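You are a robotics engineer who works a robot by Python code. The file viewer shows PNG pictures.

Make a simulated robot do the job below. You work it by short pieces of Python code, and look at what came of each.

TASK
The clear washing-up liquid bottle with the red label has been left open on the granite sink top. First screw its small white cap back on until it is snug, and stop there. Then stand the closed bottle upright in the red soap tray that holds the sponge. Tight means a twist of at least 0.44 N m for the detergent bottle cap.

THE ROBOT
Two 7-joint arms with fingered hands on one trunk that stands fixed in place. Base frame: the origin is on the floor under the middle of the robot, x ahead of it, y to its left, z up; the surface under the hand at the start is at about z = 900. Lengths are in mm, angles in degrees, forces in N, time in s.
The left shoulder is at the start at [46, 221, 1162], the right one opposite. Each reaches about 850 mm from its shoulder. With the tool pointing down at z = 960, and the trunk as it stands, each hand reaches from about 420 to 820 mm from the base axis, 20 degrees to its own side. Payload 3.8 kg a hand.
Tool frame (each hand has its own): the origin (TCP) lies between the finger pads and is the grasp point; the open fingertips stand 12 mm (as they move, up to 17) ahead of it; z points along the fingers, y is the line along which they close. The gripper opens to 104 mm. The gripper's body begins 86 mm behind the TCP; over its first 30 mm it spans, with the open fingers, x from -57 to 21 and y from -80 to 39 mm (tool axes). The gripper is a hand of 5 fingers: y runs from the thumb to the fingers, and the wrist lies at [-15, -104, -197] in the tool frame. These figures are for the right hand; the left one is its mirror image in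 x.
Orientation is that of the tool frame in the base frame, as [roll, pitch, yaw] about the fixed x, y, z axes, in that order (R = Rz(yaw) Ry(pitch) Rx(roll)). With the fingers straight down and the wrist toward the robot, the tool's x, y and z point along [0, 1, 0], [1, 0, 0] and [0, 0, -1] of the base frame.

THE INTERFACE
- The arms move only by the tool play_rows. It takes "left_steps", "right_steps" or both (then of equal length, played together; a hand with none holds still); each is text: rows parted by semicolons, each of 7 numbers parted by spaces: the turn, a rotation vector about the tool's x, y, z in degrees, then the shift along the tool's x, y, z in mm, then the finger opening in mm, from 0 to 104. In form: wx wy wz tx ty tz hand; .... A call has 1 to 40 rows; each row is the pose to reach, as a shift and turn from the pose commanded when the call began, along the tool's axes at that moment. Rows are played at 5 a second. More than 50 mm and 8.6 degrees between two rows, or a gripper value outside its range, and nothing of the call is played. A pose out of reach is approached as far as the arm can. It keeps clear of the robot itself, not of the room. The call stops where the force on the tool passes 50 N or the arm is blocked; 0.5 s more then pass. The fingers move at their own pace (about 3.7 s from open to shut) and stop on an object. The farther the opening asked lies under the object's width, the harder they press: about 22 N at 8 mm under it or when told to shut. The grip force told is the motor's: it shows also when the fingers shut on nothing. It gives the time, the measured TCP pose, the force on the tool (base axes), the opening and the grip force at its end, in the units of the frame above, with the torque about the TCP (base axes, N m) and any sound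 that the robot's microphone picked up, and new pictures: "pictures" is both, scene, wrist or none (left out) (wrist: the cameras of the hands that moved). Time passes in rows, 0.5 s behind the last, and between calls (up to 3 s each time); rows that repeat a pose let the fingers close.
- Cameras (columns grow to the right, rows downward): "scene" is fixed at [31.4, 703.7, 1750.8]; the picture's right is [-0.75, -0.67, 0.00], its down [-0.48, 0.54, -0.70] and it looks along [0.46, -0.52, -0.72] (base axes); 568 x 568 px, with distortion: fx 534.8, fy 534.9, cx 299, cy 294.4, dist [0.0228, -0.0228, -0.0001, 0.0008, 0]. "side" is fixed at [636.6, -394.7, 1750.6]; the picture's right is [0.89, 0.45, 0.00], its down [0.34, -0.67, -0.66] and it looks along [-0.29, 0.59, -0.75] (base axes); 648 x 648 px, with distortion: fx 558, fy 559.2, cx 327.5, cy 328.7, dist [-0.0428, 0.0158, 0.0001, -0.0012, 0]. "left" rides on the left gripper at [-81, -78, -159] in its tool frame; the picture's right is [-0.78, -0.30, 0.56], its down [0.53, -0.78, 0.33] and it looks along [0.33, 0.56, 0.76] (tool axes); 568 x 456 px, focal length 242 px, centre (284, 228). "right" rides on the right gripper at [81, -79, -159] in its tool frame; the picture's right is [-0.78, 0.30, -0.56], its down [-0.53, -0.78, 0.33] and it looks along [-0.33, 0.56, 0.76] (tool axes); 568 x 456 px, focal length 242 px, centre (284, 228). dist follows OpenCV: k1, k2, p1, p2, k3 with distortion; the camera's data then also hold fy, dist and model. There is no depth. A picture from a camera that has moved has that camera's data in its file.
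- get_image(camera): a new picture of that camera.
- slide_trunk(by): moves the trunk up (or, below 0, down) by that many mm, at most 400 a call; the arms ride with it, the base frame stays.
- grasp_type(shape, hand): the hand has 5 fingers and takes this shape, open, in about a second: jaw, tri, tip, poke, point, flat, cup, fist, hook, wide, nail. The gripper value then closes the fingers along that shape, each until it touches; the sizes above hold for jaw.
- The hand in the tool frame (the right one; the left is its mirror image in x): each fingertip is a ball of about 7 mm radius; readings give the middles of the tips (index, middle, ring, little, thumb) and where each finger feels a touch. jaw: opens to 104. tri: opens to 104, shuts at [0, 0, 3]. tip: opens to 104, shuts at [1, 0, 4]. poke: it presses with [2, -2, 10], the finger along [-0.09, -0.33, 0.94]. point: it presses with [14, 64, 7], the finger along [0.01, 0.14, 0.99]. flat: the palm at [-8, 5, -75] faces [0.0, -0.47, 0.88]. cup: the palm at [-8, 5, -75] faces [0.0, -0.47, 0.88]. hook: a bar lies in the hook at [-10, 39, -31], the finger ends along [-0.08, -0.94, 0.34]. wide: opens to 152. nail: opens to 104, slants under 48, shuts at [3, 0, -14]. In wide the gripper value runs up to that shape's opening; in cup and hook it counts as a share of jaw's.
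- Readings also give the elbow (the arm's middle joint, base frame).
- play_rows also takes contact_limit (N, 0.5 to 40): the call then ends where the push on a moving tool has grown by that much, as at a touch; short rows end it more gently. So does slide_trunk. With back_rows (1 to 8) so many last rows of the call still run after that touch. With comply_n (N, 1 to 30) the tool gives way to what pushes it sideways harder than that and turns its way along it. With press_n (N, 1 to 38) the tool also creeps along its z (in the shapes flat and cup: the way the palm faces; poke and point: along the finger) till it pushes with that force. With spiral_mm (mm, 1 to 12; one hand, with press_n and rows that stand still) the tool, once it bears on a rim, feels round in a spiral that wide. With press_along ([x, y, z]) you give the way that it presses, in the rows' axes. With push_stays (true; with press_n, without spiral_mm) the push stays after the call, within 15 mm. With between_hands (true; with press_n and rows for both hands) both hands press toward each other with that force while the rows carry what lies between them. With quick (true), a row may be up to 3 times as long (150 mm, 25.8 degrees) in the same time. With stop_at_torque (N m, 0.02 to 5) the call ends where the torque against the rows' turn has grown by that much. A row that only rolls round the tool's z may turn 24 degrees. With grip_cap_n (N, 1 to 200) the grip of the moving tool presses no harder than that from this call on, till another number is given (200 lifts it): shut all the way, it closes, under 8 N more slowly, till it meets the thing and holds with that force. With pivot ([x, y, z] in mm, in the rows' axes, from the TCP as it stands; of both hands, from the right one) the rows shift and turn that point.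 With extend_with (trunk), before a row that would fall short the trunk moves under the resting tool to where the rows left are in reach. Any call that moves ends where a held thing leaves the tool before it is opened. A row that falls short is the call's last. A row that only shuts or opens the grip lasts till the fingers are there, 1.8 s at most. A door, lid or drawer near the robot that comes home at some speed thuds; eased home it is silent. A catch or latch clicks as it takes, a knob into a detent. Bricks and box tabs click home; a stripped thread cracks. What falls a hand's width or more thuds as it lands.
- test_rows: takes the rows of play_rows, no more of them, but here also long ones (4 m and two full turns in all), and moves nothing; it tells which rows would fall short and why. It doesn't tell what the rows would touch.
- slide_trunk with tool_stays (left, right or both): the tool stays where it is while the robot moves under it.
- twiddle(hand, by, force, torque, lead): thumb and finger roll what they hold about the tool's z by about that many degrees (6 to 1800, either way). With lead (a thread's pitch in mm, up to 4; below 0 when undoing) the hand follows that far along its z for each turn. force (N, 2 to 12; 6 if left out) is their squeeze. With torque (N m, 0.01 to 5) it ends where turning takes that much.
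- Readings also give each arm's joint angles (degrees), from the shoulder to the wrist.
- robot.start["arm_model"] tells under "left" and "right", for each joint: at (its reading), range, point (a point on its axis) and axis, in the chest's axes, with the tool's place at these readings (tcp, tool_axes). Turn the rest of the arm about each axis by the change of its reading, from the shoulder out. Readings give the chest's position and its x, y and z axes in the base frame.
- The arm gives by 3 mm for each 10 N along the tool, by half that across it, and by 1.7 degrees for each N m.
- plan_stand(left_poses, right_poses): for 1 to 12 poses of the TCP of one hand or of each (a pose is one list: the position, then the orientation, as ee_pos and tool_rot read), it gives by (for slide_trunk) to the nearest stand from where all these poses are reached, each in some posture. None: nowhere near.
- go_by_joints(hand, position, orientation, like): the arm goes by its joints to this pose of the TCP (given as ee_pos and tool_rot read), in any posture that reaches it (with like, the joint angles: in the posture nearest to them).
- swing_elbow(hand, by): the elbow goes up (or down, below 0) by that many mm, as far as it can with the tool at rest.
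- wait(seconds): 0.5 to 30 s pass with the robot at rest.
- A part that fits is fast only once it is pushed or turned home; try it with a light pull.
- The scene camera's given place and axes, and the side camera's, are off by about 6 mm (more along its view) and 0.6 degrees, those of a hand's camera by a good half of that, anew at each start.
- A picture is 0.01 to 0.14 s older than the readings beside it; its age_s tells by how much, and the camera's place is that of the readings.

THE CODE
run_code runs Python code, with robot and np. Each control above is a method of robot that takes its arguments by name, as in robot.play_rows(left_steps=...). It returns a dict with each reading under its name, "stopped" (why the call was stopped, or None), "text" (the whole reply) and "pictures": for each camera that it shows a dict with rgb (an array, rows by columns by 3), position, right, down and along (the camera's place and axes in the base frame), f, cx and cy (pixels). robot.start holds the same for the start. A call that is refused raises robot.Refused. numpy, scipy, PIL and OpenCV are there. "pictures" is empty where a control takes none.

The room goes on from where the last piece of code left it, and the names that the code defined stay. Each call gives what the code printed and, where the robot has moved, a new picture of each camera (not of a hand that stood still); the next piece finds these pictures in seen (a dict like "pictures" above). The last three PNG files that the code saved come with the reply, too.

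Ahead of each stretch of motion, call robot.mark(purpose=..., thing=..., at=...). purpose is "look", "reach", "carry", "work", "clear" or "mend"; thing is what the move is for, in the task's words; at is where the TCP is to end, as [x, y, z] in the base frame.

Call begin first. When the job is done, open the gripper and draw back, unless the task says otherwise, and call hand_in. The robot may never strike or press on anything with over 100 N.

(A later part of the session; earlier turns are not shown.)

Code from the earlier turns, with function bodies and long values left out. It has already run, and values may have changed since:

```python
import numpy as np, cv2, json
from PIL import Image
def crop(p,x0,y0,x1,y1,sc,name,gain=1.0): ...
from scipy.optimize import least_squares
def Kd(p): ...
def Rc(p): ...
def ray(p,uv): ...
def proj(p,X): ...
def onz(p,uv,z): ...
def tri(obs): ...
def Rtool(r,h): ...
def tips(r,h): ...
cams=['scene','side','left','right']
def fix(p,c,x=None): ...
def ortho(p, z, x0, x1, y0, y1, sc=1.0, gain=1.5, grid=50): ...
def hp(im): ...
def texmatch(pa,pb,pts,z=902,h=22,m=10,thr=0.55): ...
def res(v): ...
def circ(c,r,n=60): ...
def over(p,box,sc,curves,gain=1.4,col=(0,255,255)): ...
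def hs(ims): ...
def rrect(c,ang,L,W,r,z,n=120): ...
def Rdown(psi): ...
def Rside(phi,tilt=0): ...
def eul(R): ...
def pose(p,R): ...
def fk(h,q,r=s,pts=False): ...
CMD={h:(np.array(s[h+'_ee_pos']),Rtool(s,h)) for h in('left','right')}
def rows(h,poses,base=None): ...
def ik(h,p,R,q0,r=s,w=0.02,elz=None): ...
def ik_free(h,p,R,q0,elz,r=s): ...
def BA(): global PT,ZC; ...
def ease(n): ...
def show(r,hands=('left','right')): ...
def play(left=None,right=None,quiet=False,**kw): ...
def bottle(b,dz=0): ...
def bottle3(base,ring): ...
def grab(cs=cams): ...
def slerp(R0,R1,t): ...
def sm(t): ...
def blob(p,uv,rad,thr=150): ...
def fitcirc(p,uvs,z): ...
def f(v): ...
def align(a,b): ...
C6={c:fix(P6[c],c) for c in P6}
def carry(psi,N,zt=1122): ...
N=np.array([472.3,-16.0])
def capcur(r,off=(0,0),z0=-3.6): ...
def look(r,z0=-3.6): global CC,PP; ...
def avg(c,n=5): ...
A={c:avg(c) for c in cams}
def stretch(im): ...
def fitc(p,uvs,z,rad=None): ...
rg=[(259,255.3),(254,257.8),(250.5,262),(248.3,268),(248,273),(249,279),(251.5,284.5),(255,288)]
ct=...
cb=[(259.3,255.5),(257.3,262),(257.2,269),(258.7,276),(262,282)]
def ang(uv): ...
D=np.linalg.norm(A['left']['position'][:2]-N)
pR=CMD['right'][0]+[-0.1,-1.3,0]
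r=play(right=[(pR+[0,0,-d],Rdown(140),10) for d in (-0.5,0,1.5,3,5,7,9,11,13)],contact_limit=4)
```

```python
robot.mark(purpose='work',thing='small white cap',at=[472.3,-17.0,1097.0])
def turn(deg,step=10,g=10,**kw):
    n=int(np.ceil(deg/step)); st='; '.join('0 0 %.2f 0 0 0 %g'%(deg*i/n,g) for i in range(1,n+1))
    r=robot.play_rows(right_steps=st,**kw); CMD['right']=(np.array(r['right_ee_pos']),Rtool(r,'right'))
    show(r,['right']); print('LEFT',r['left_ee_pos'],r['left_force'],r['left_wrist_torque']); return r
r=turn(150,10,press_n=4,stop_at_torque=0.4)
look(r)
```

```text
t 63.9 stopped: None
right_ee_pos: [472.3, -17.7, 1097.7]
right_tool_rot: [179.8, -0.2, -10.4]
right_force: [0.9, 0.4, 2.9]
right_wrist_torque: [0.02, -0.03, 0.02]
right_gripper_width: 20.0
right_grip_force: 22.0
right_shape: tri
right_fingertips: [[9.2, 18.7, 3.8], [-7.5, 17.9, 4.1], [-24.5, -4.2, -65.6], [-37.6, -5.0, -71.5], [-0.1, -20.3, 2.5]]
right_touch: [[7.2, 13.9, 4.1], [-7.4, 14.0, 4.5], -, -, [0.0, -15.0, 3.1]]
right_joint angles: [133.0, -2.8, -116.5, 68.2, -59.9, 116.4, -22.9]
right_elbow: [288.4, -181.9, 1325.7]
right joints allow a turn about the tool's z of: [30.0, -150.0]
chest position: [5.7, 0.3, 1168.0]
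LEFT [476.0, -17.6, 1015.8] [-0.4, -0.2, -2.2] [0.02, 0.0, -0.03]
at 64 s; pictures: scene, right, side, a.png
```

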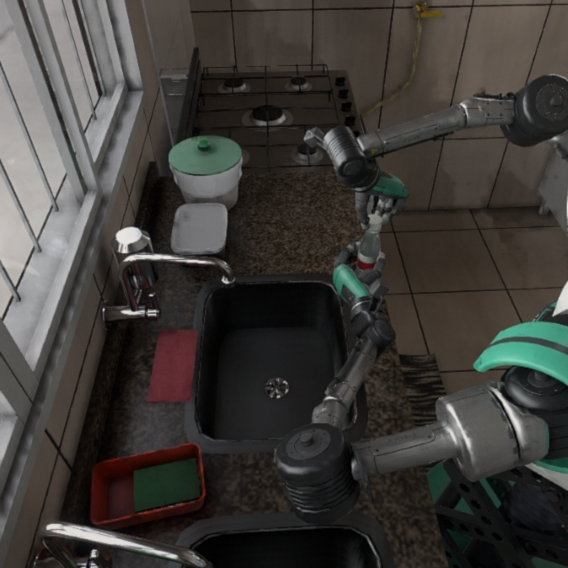

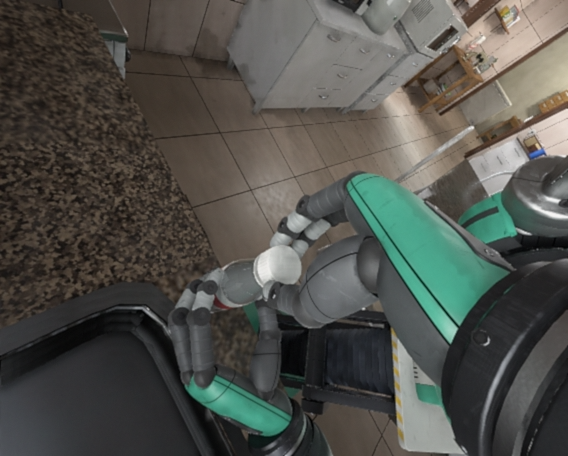

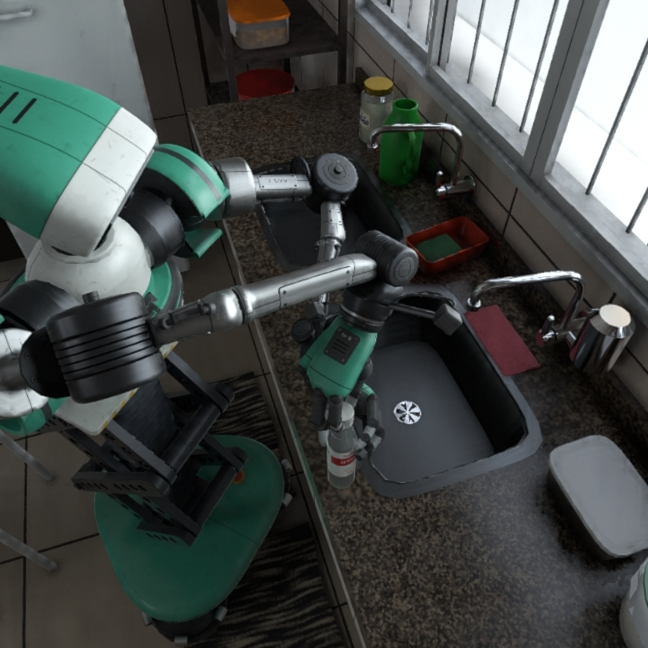

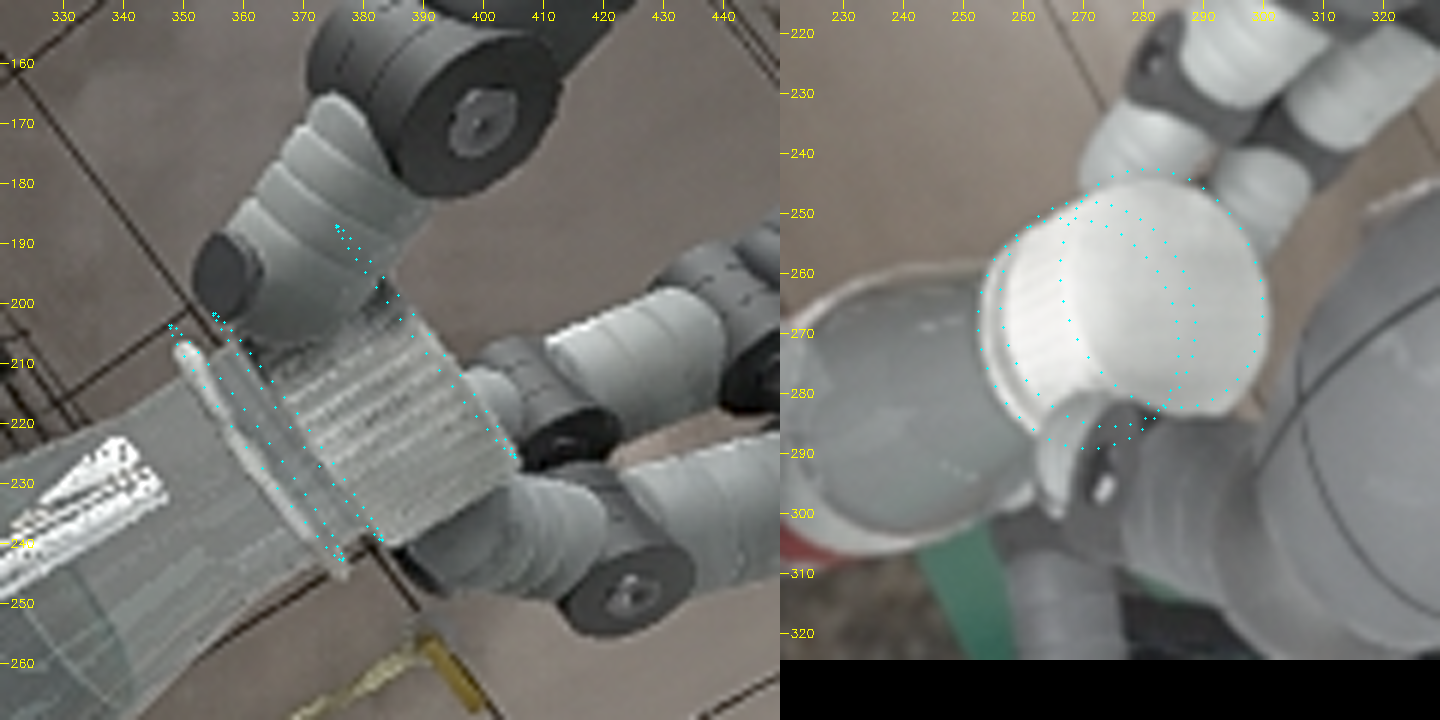

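```python
def rewind(deg,up=1.0):
    n=int(np.ceil(deg/17)); st=['0 0 0 0 0 %.2f 46'%(-up)]+['0 0 %.2f 0 0 %.2f 46'%(-deg*i/n,-up) for i in range(1,n+1)]+['0 0 %.2f 0 0 %.2f 10'%(-deg,-up)]
    r=robot.play_rows(right_steps='; '.join(st)); CMD['right']=(np.array(r['right_ee_pos']),Rtool(r,'right'))
    show(r,['right']); print('LEFT',r['left_ee_pos'],r['left_force'],r['left_wrist_torque']); return r
r=rewind(150)
look(r)
```

```text
t 71.4 stopped: None
right_ee_pos: [471.8, -18.0, 1097.2]
right_tool_rot: [180.0, 0.2, 139.9]
right_force: [1.0, 0.0, -0.8]
right_wrist_torque: [-0.01, -0.02, 0.01]
right_gripper_width: 23.2
right_grip_force: 15.2
right_shape: tri
right_fingertips: [[8.4, 19.1, 4.1], [-8.7, 18.8, 4.3], [-25.0, -6.0, -65.1], [-37.2, -5.8, -69.9], [-0.5, -18.5, 3.0]]
right_touch: [[6.4, 15.4, 4.4], [-6.8, 15.1, 4.0], -, -, [0.9, -15.3, 3.0]]
right_joint angles: [124.3, 41.9, -98.2, 109.0, -79.4, 57.9, -160.6]
right_elbow: [259.1, -394.3, 1268.1]
right joints allow a turn about the tool's z of: [180.0, 0.0]
chest position: [5.8, -0.3, 1167.0]
LEFT [474.4, -16.5, 1016.7] [-1.3, -0.9, 0.5] [0.05, -0.09, 0.0]
at 72 s; pictures: scene, right, side, a.png
```

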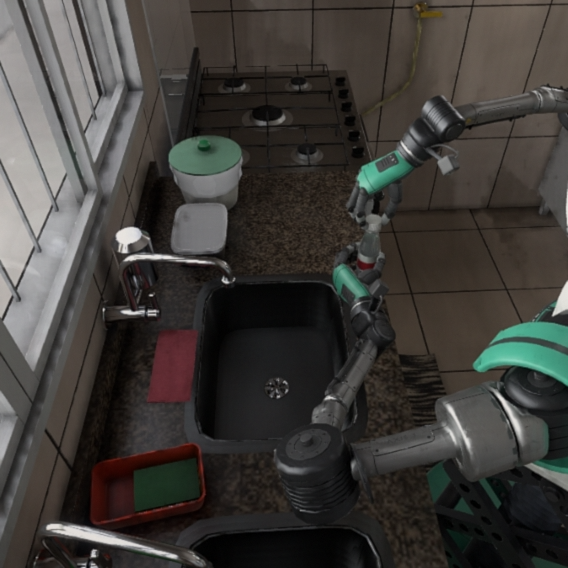

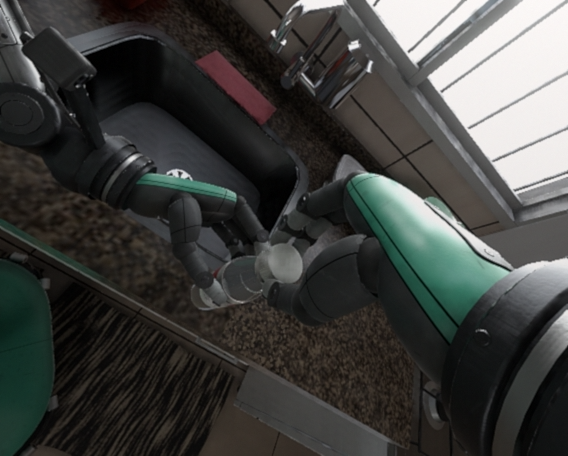

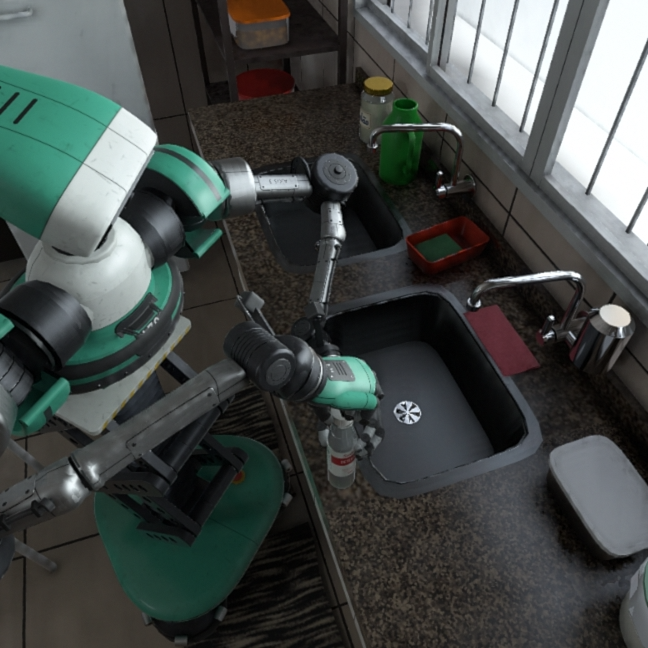

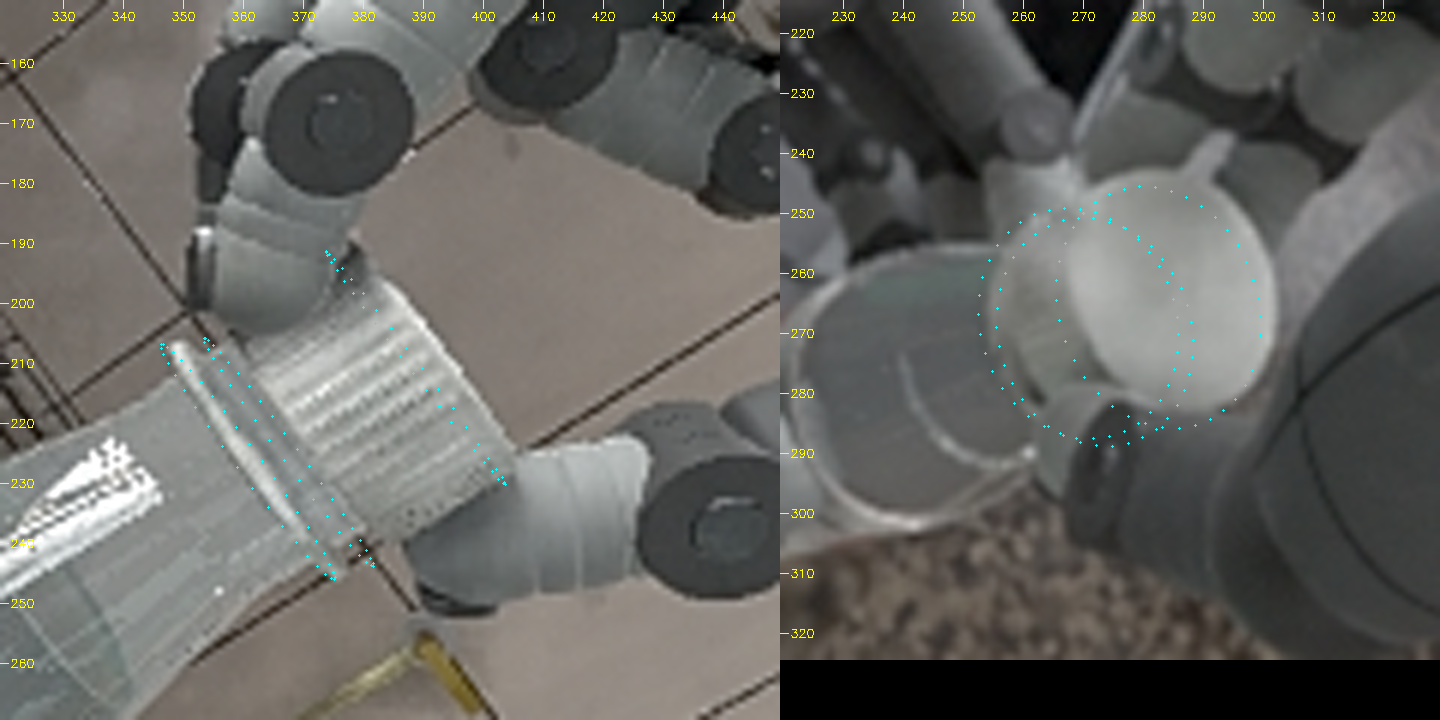

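```python
r=turn(150,8.5,press_n=3,stop_at_torque=0.25)
look(r)
```

```text
t 78.7 stopped: stopped in row 17 (right hand): the torque grew by the amount asked; the commanded pose is now the measured one
right_ee_pos: [472.0, -16.4, 1095.4]
right_tool_rot: [179.7, -0.5, 6.3]
right_force: [-0.7, 1.1, 1.7]
right_wrist_torque: [0.03, -0.01, 0.27]
right_gripper_width: 22.0
right_grip_force: 22.0
right_shape: tri
right_fingertips: [[9.1, 16.7, 3.5], [-9.1, 19.7, 4.5], [-24.6, -3.9, -65.8], [-37.4, -4.7, -69.5], [-5.8, -19.1, 2.1]]
right_touch: [[6.6, 12.9, 2.9], [-8.1, 14.1, 4.6], -, -, [-4.7, -13.6, 1.8]]
right_joint angles: [131.1, 2.4, -109.4, 77.9, -72.2, 114.7, -32.1]
right_elbow: [292.8, -205.5, 1316.3]
right joints allow a turn about the tool's z of: [50.0, -140.0]
chest position: [5.7, -0.3, 1167.0]
stopped in row 17 (right hand): the torque grew by the amount asked; the commanded pose is now the measured one
LEFT [473.1, -18.5, 1016.0] [0.3, -0.2, -1.1] [-0.02, -0.04, -0.29]
at 79 s; pictures: scene, right, side, a.png
```

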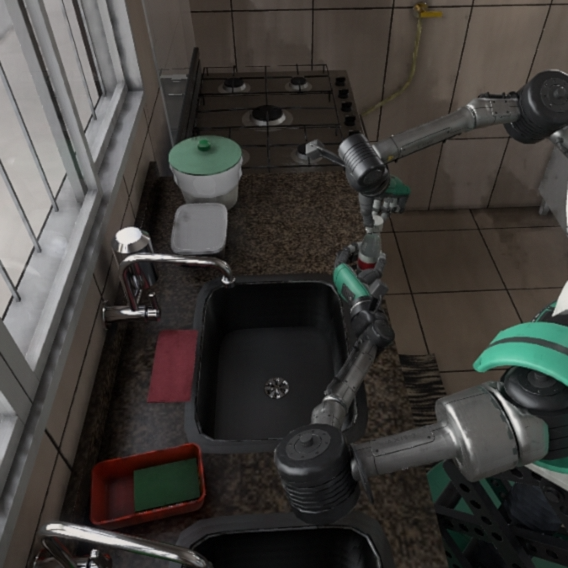

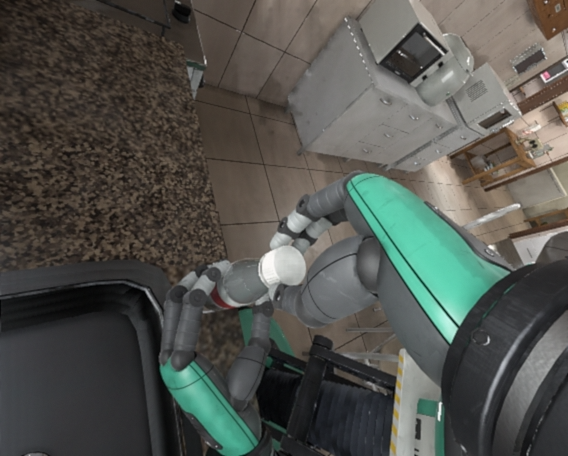

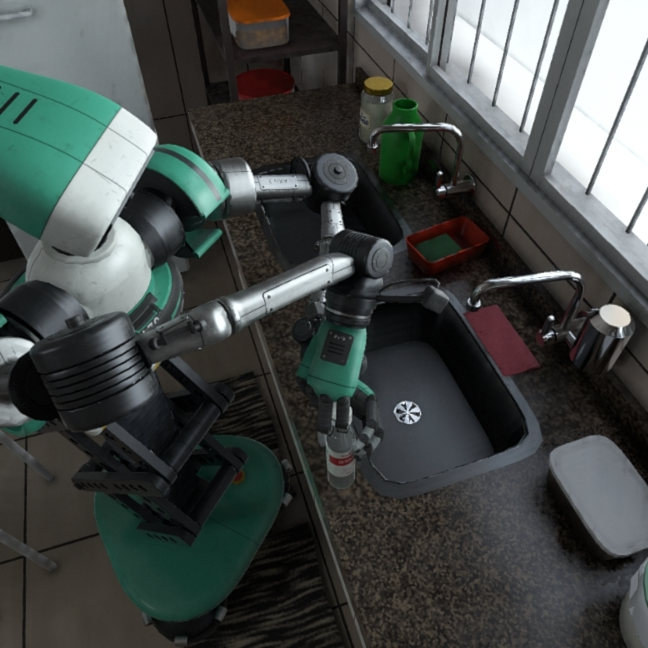

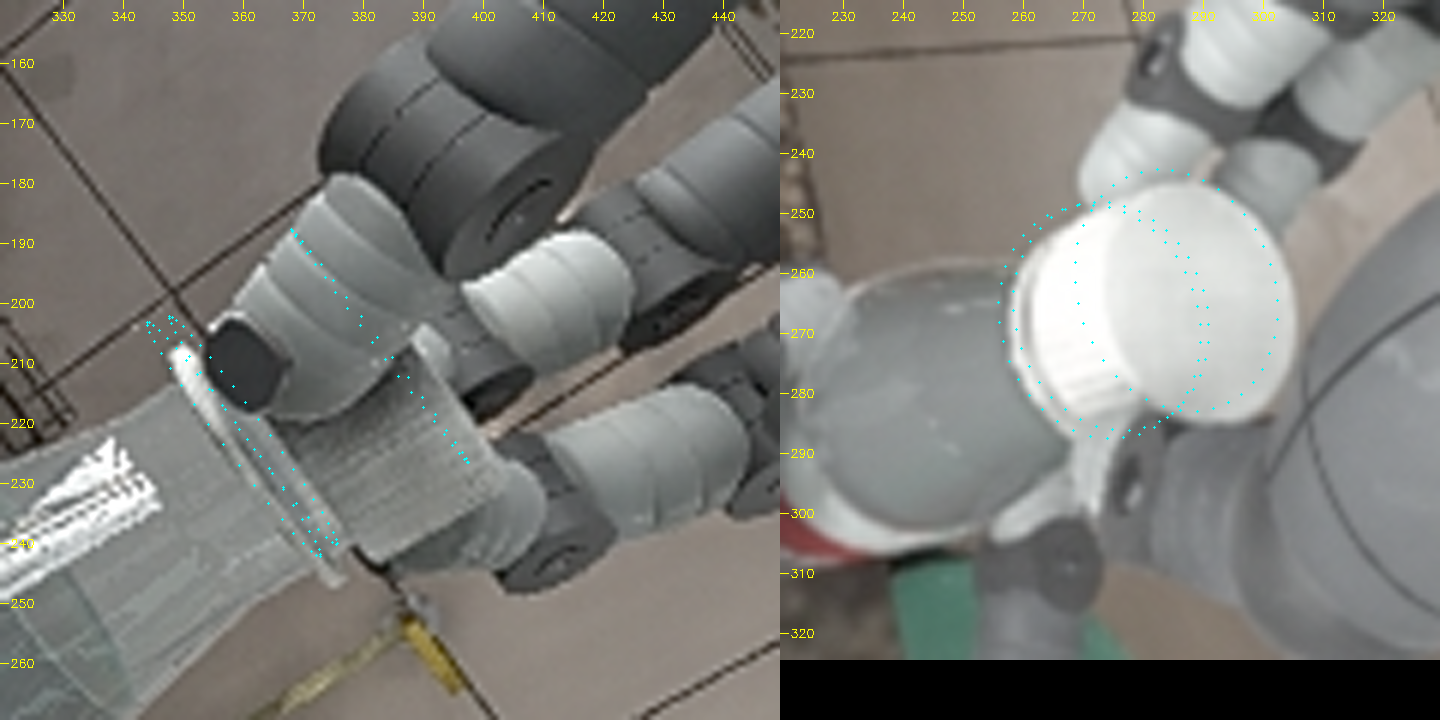

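```python
print(r['left_fingertips'],r['left_touch'])
r=turn(20,2,stop_at_torque=0.25)
print(r['left_fingertips'],r['left_touch'])
look(r)
```

```text
[[-4.5, 22.4, 4.2], [11.3, 23.1, 3.6], [28.1, 25.8, 0.4], [42.5, 22.5, -12.3], [1.4, -27.5, 3.3]] [[-4.8, 18.9, 3.3], [11.1, 19.0, 1.2], [27.9, 20.5, -0.9], [42.3, 16.9, -10.7], [0.9, -23.8, 0.8]]
t 85.5 stopped: None
right_ee_pos: [472.5, -16.9, 1095.5]
right_tool_rot: [-179.9, -0.5, -13.1]
right_force: [1.6, -0.9, -0.1]
right_wrist_torque: [-0.04, 0.01, 0.02]
right_gripper_width: 20.3
right_grip_force: 21.8
right_shape: tri
right_fingertips: [[7.1, 10.8, 2.5], [-10.7, 16.9, 3.2], [-24.6, -3.9, -65.8], [-37.4, -4.7, -69.5], [10.8, -12.3, 1.2]]
right_touch: [[2.5, 6.2, 2.6], [-8.4, 11.8, 2.6], -, -, [6.1, -9.8, 0.9]]
right_joint angles: [134.1, -3.7, -118.9, 67.5, -56.8, 115.4, -21.3]
right_elbow: [284.6, -175.7, 1325.4]
right joints allow a turn about the tool's z of: [30.0, -160.0]
chest position: [7.1, -0.3, 1166.2]
LEFT [474.8, -17.1, 1016.2] [-1.9, 1.4, -0.9] [-0.01, -0.17, -0.02]
[[-4.6, 20.4, 3.4], [11.2, 23.6, 2.7], [28.1, 24.3, -0.2], [42.4, 22.8, -12.0], [1.1, -27.9, 3.2]] [[-5.0, 16.8, 1.6], [11.0, 18.0, 2.2], [28.3, 20.4, -1.0], [42.2, 17.5, -10.9], [0.9, -22.5, 2.2]]
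at 86 s; pictures: scene, right, side, a.png
```

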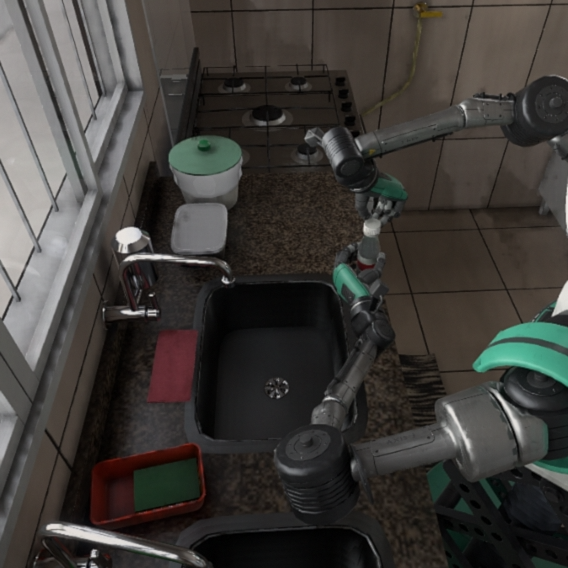

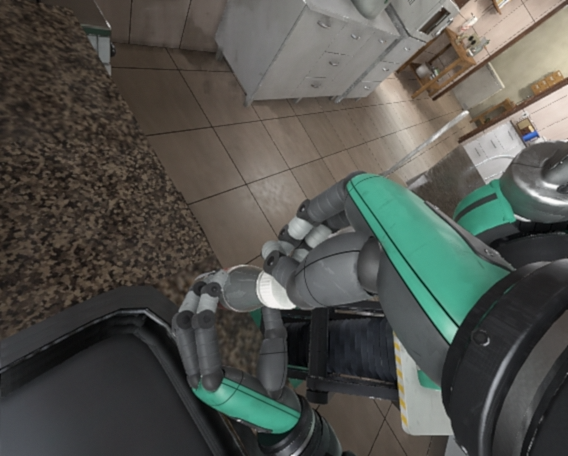

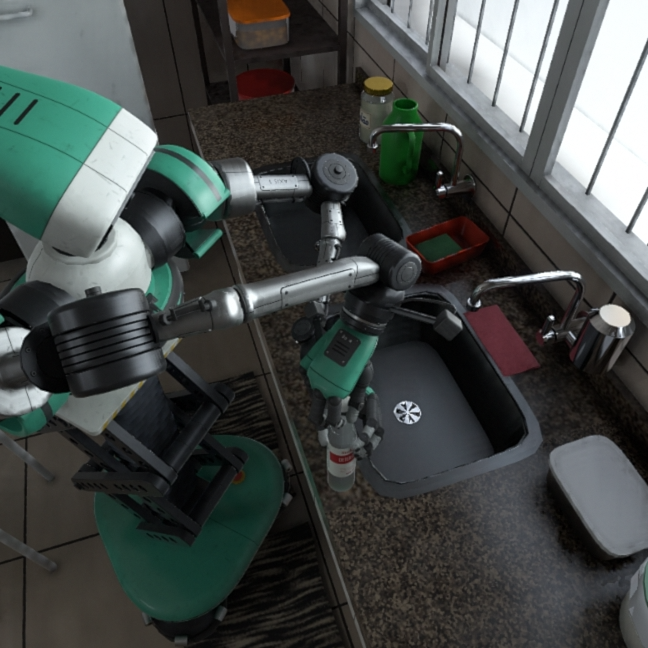

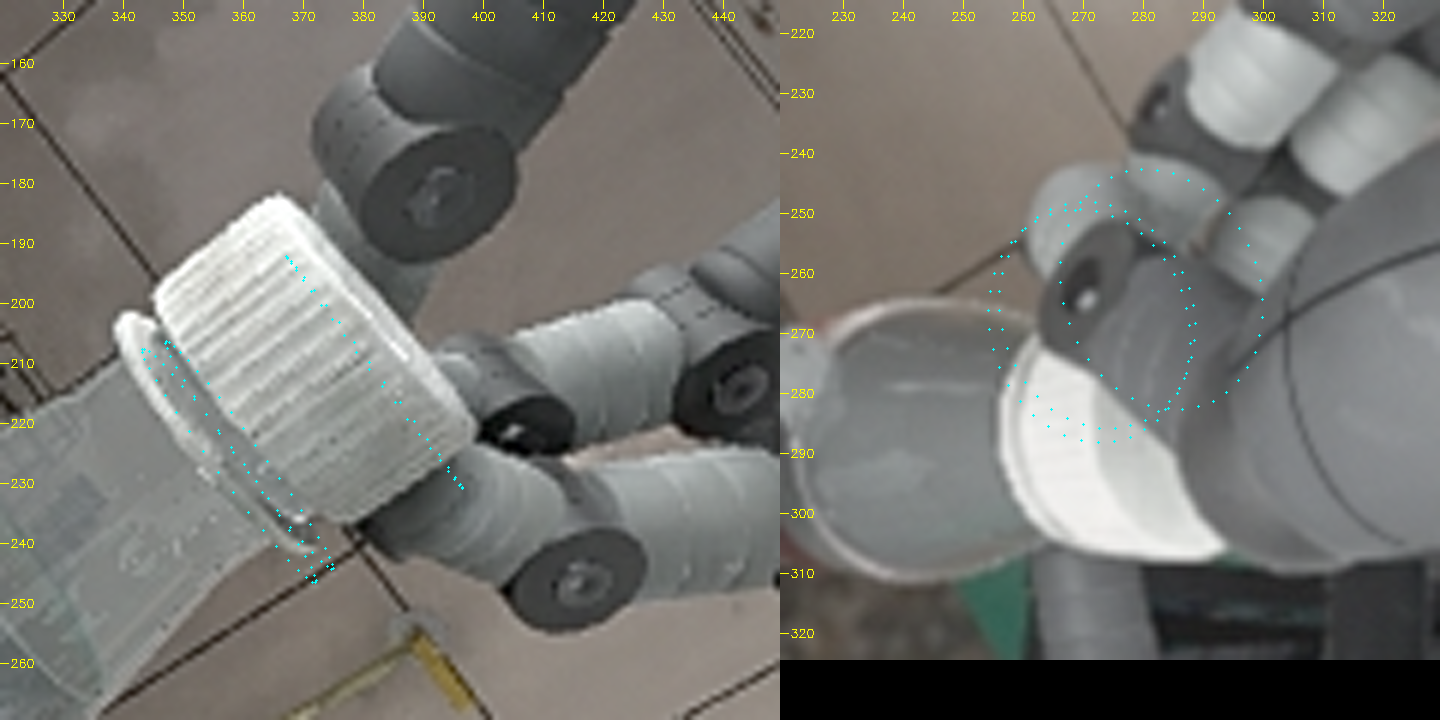

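```python
A={c:avg(c) for c in cams}; r9=r
cur=bottle3(np.r_[N,899.7],np.r_[N,1081])
Image.fromarray(over(A['left'],(170,160,420,380),5,cur)).save('a.png')
Image.fromarray(hs([over(C6['side'],(305,390,390,505),8,cur),over(A['side'],(305,390,390,505),8,cur)])).save('b.png')
Image.fromarray(hs([over(A['scene'],(335,195,405,305),8,cur),over(A['right'],(160,220,330,360),6,cur)])).save('c.png')
```

```text
at 89 s; pictures: a.png, b.png, c.png
```

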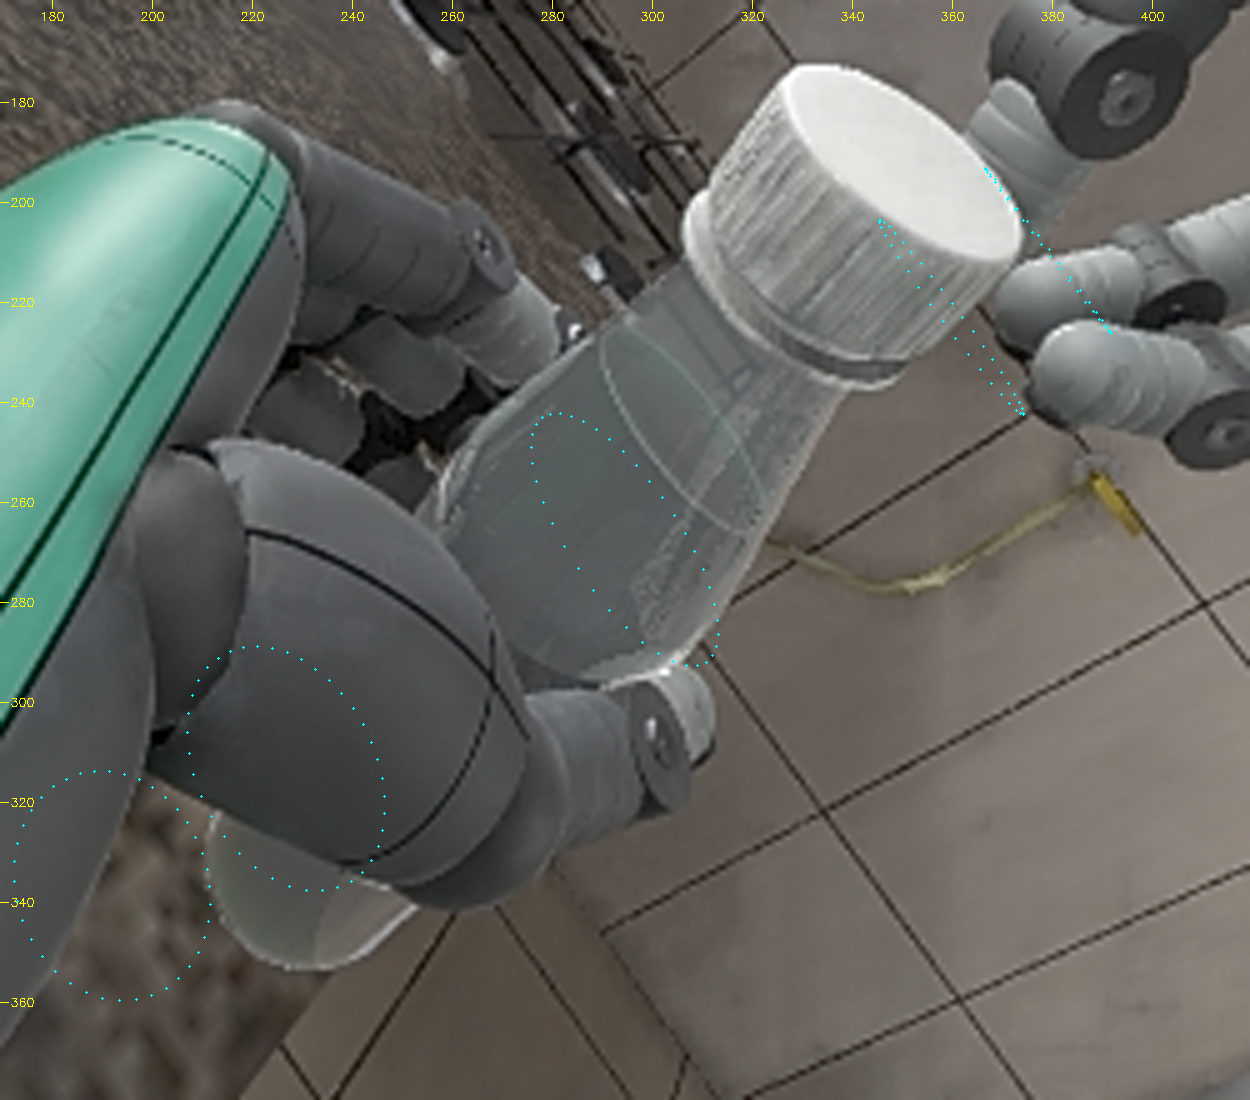

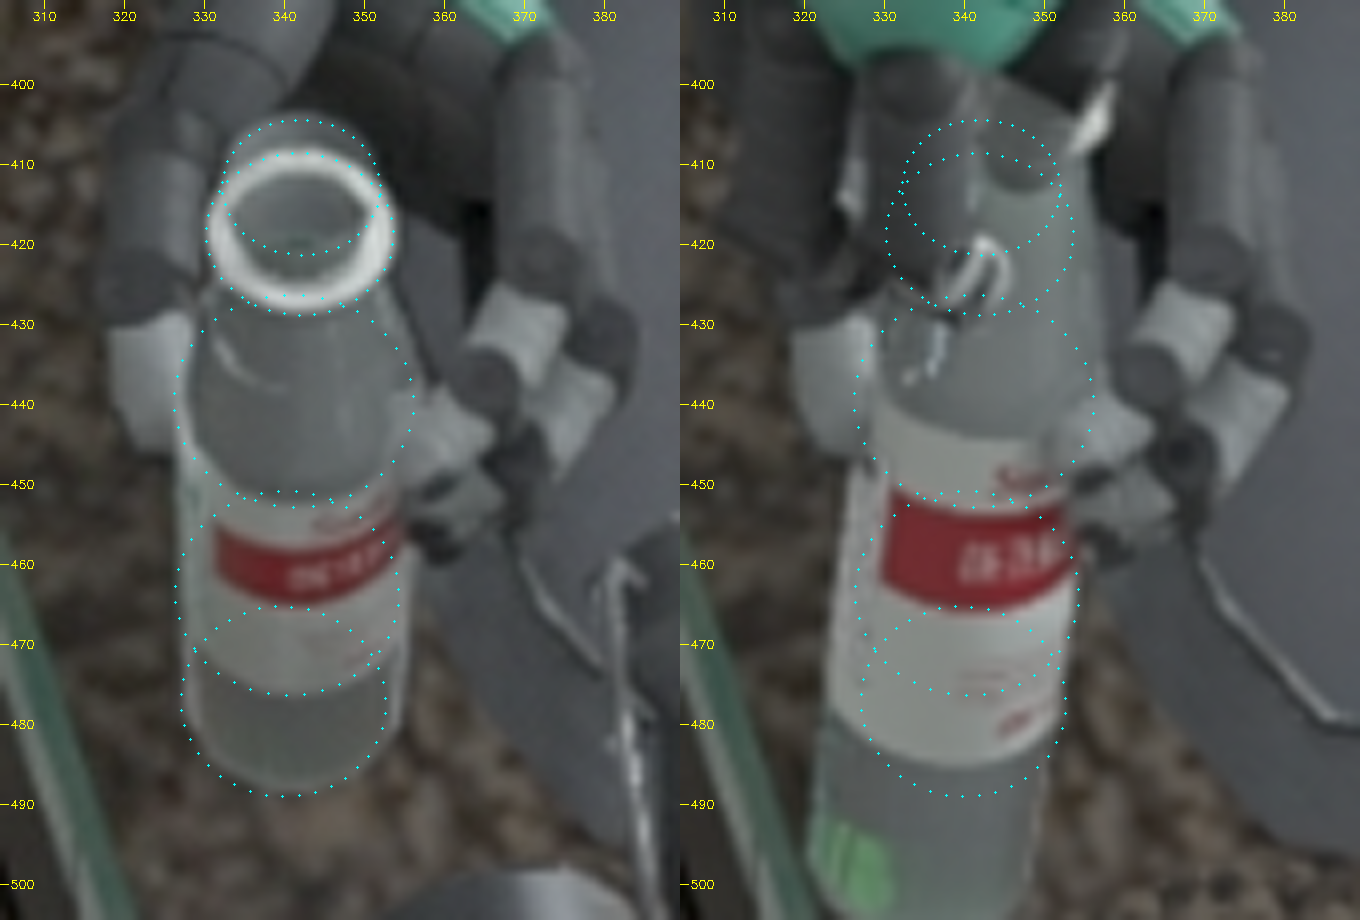

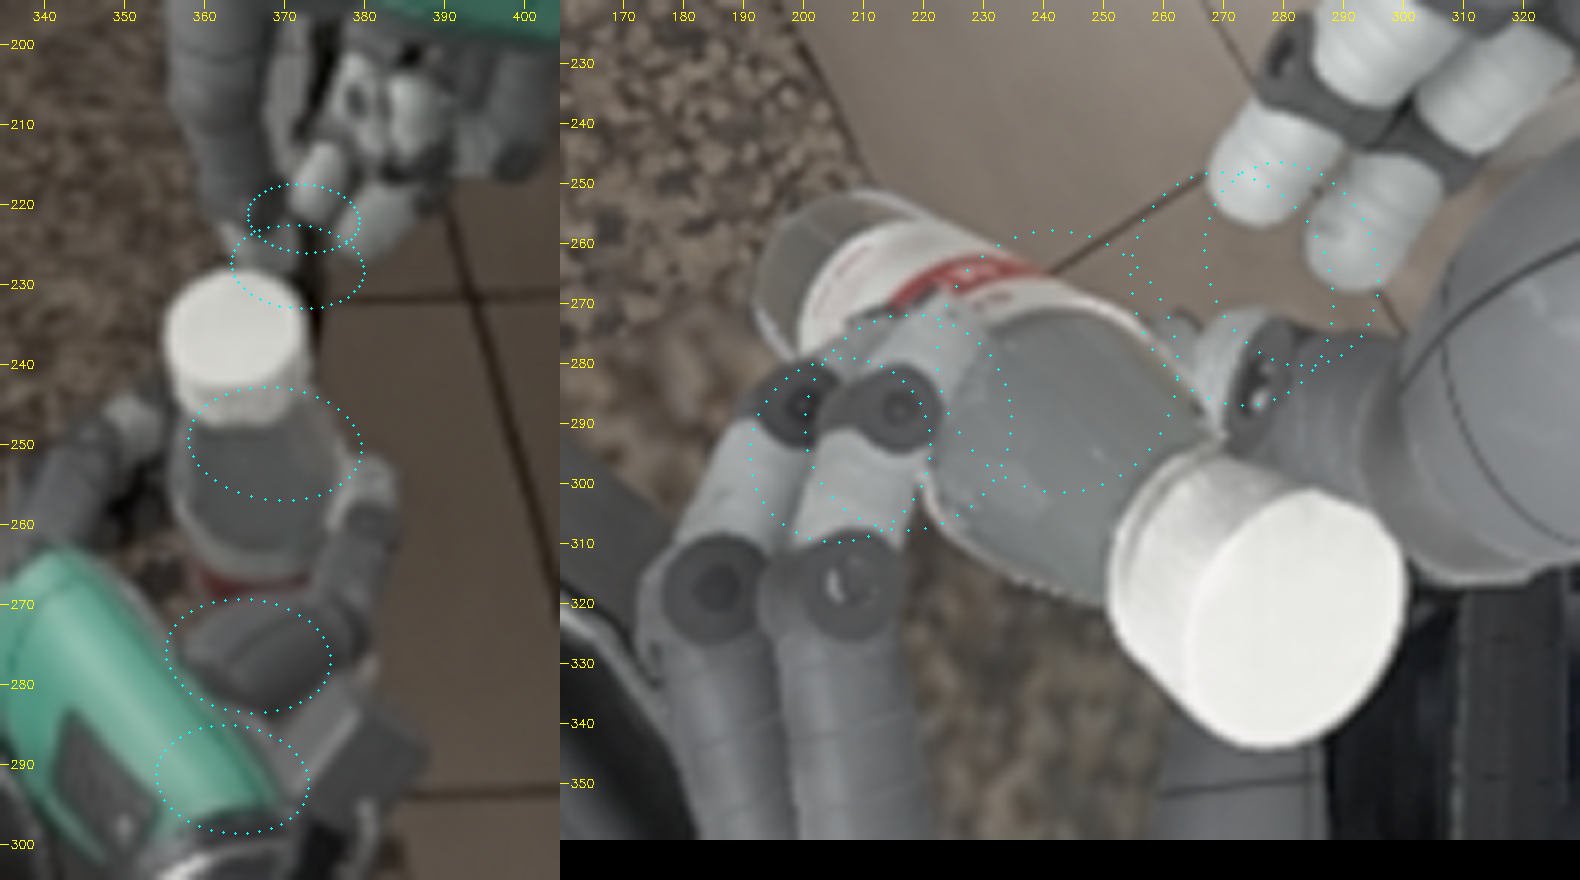

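```python
r=robot.wait(seconds=0.5); show(r); r9=r
A={c:avg(c,3) for c in cams}
top,e=tri([(A['left'],(350,192)),(A['scene'],(363.7,235.3)),(A['right'],(282,322.5))]); print(top,e)
def bottle4(base,top):
    a=np.array(top)-base; a/=np.linalg.norm(a); u=np.cross([0,1,0],a); u/=np.linalg.norm(u); v=np.cross(a,u); t=np.linspace(0,2*np.pi,40)[:,None]
    return [np.array(top)+a*(h-200.5)+rr*(np.cos(t)*u+np.sin(t)*v) for h,rr in[(0.5,21),(48,22),(123.5,22),(181,16.3),(200.5,16)]]
base,e=tri([(A['left'],(230,333)),(A['right'],(207.5,266.5))]); print(base,e,np.linalg.norm(top-base))
cur=bottle4(base,top)
Image.fromarray(over(A['left'],(170,160,420,380),5,cur)).save('a.png')
Image.fromarray(hs([over(A['side'],(290,380,400,540),6,cur)])).save('b.png')
Image.fromarray(hs([over(A['scene'],(335,195,405,305),8,cur),over(A['right'],(160,220,330,360),6,cur)])).save('c.png')
```

```text
t 92.9 stopped: None
left_ee_pos: [474.1, -17.6, 1015.9]
left_tool_rot: [110.9, 87.6, 32.3]
left_force: [0.8, -0.3, -2.9]
left_mean force: [0.06, -0.24, -2.44]
left_wrist_torque: [0.0, 0.02, 0.01]
left_gripper_width: 31.8
left_grip_force: 21.4
left_shape: jaw
left_fingertips: [[-6.7, 20.0, 3.0], [11.2, 23.6, 2.7], [26.9, 24.6, -0.5], [41.9, 18.9, -12.1], [-1.3, -24.8, 3.0]]
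left_touch: [[-5.9, 17.7, 0.5], [11.3, 19.3, 2.0], [26.5, 19.6, 0.8], -, [0.0, -20.8, 0.7]]
left_joint angles: [78.8, 56.7, -101.5, 126.1, 132.0, 35.6, 25.0]
left_elbow: [219.9, 450.1, 1096.3]
right_ee_pos: [472.1, -16.8, 1095.5]
right_tool_rot: [-180.0, -0.4, -14.0]
right_force: [-0.4, 0.7, 0.8]
right_mean force: [-0.01, 0.17, 0.09]
right_wrist_torque: [0.01, -0.02, 0.02]
right_gripper_width: 9.5
right_grip_force: 0.1
right_shape: tri
right_fingertips: [[8.6, 11.5, 4.8], [-8.6, 11.6, 3.5], [-24.3, -6.6, -55.9], [-36.4, -7.7, -62.2], [-0.3, -12.2, 3.1]]
right_joint angles: [133.9, -3.9, -119.0, 67.0, -56.4, 115.8, -20.7]
right_elbow: [286.0, -177.0, 1322.3]
chest position: [7.1, -0.4, 1166.2]
[ 462.54   24.49 1089.78] [array([-0.3, -3.3]), array([0. , 0.9]), array([ 0.9, -2.7])]
[480.91 -54.51 905.44] [array([-1.5, -0.9]), array([ 1.1, -0.8])] 201.3880129151701
at 93 s; pictures: scene, right, side, a.png, b.png, c.png
```

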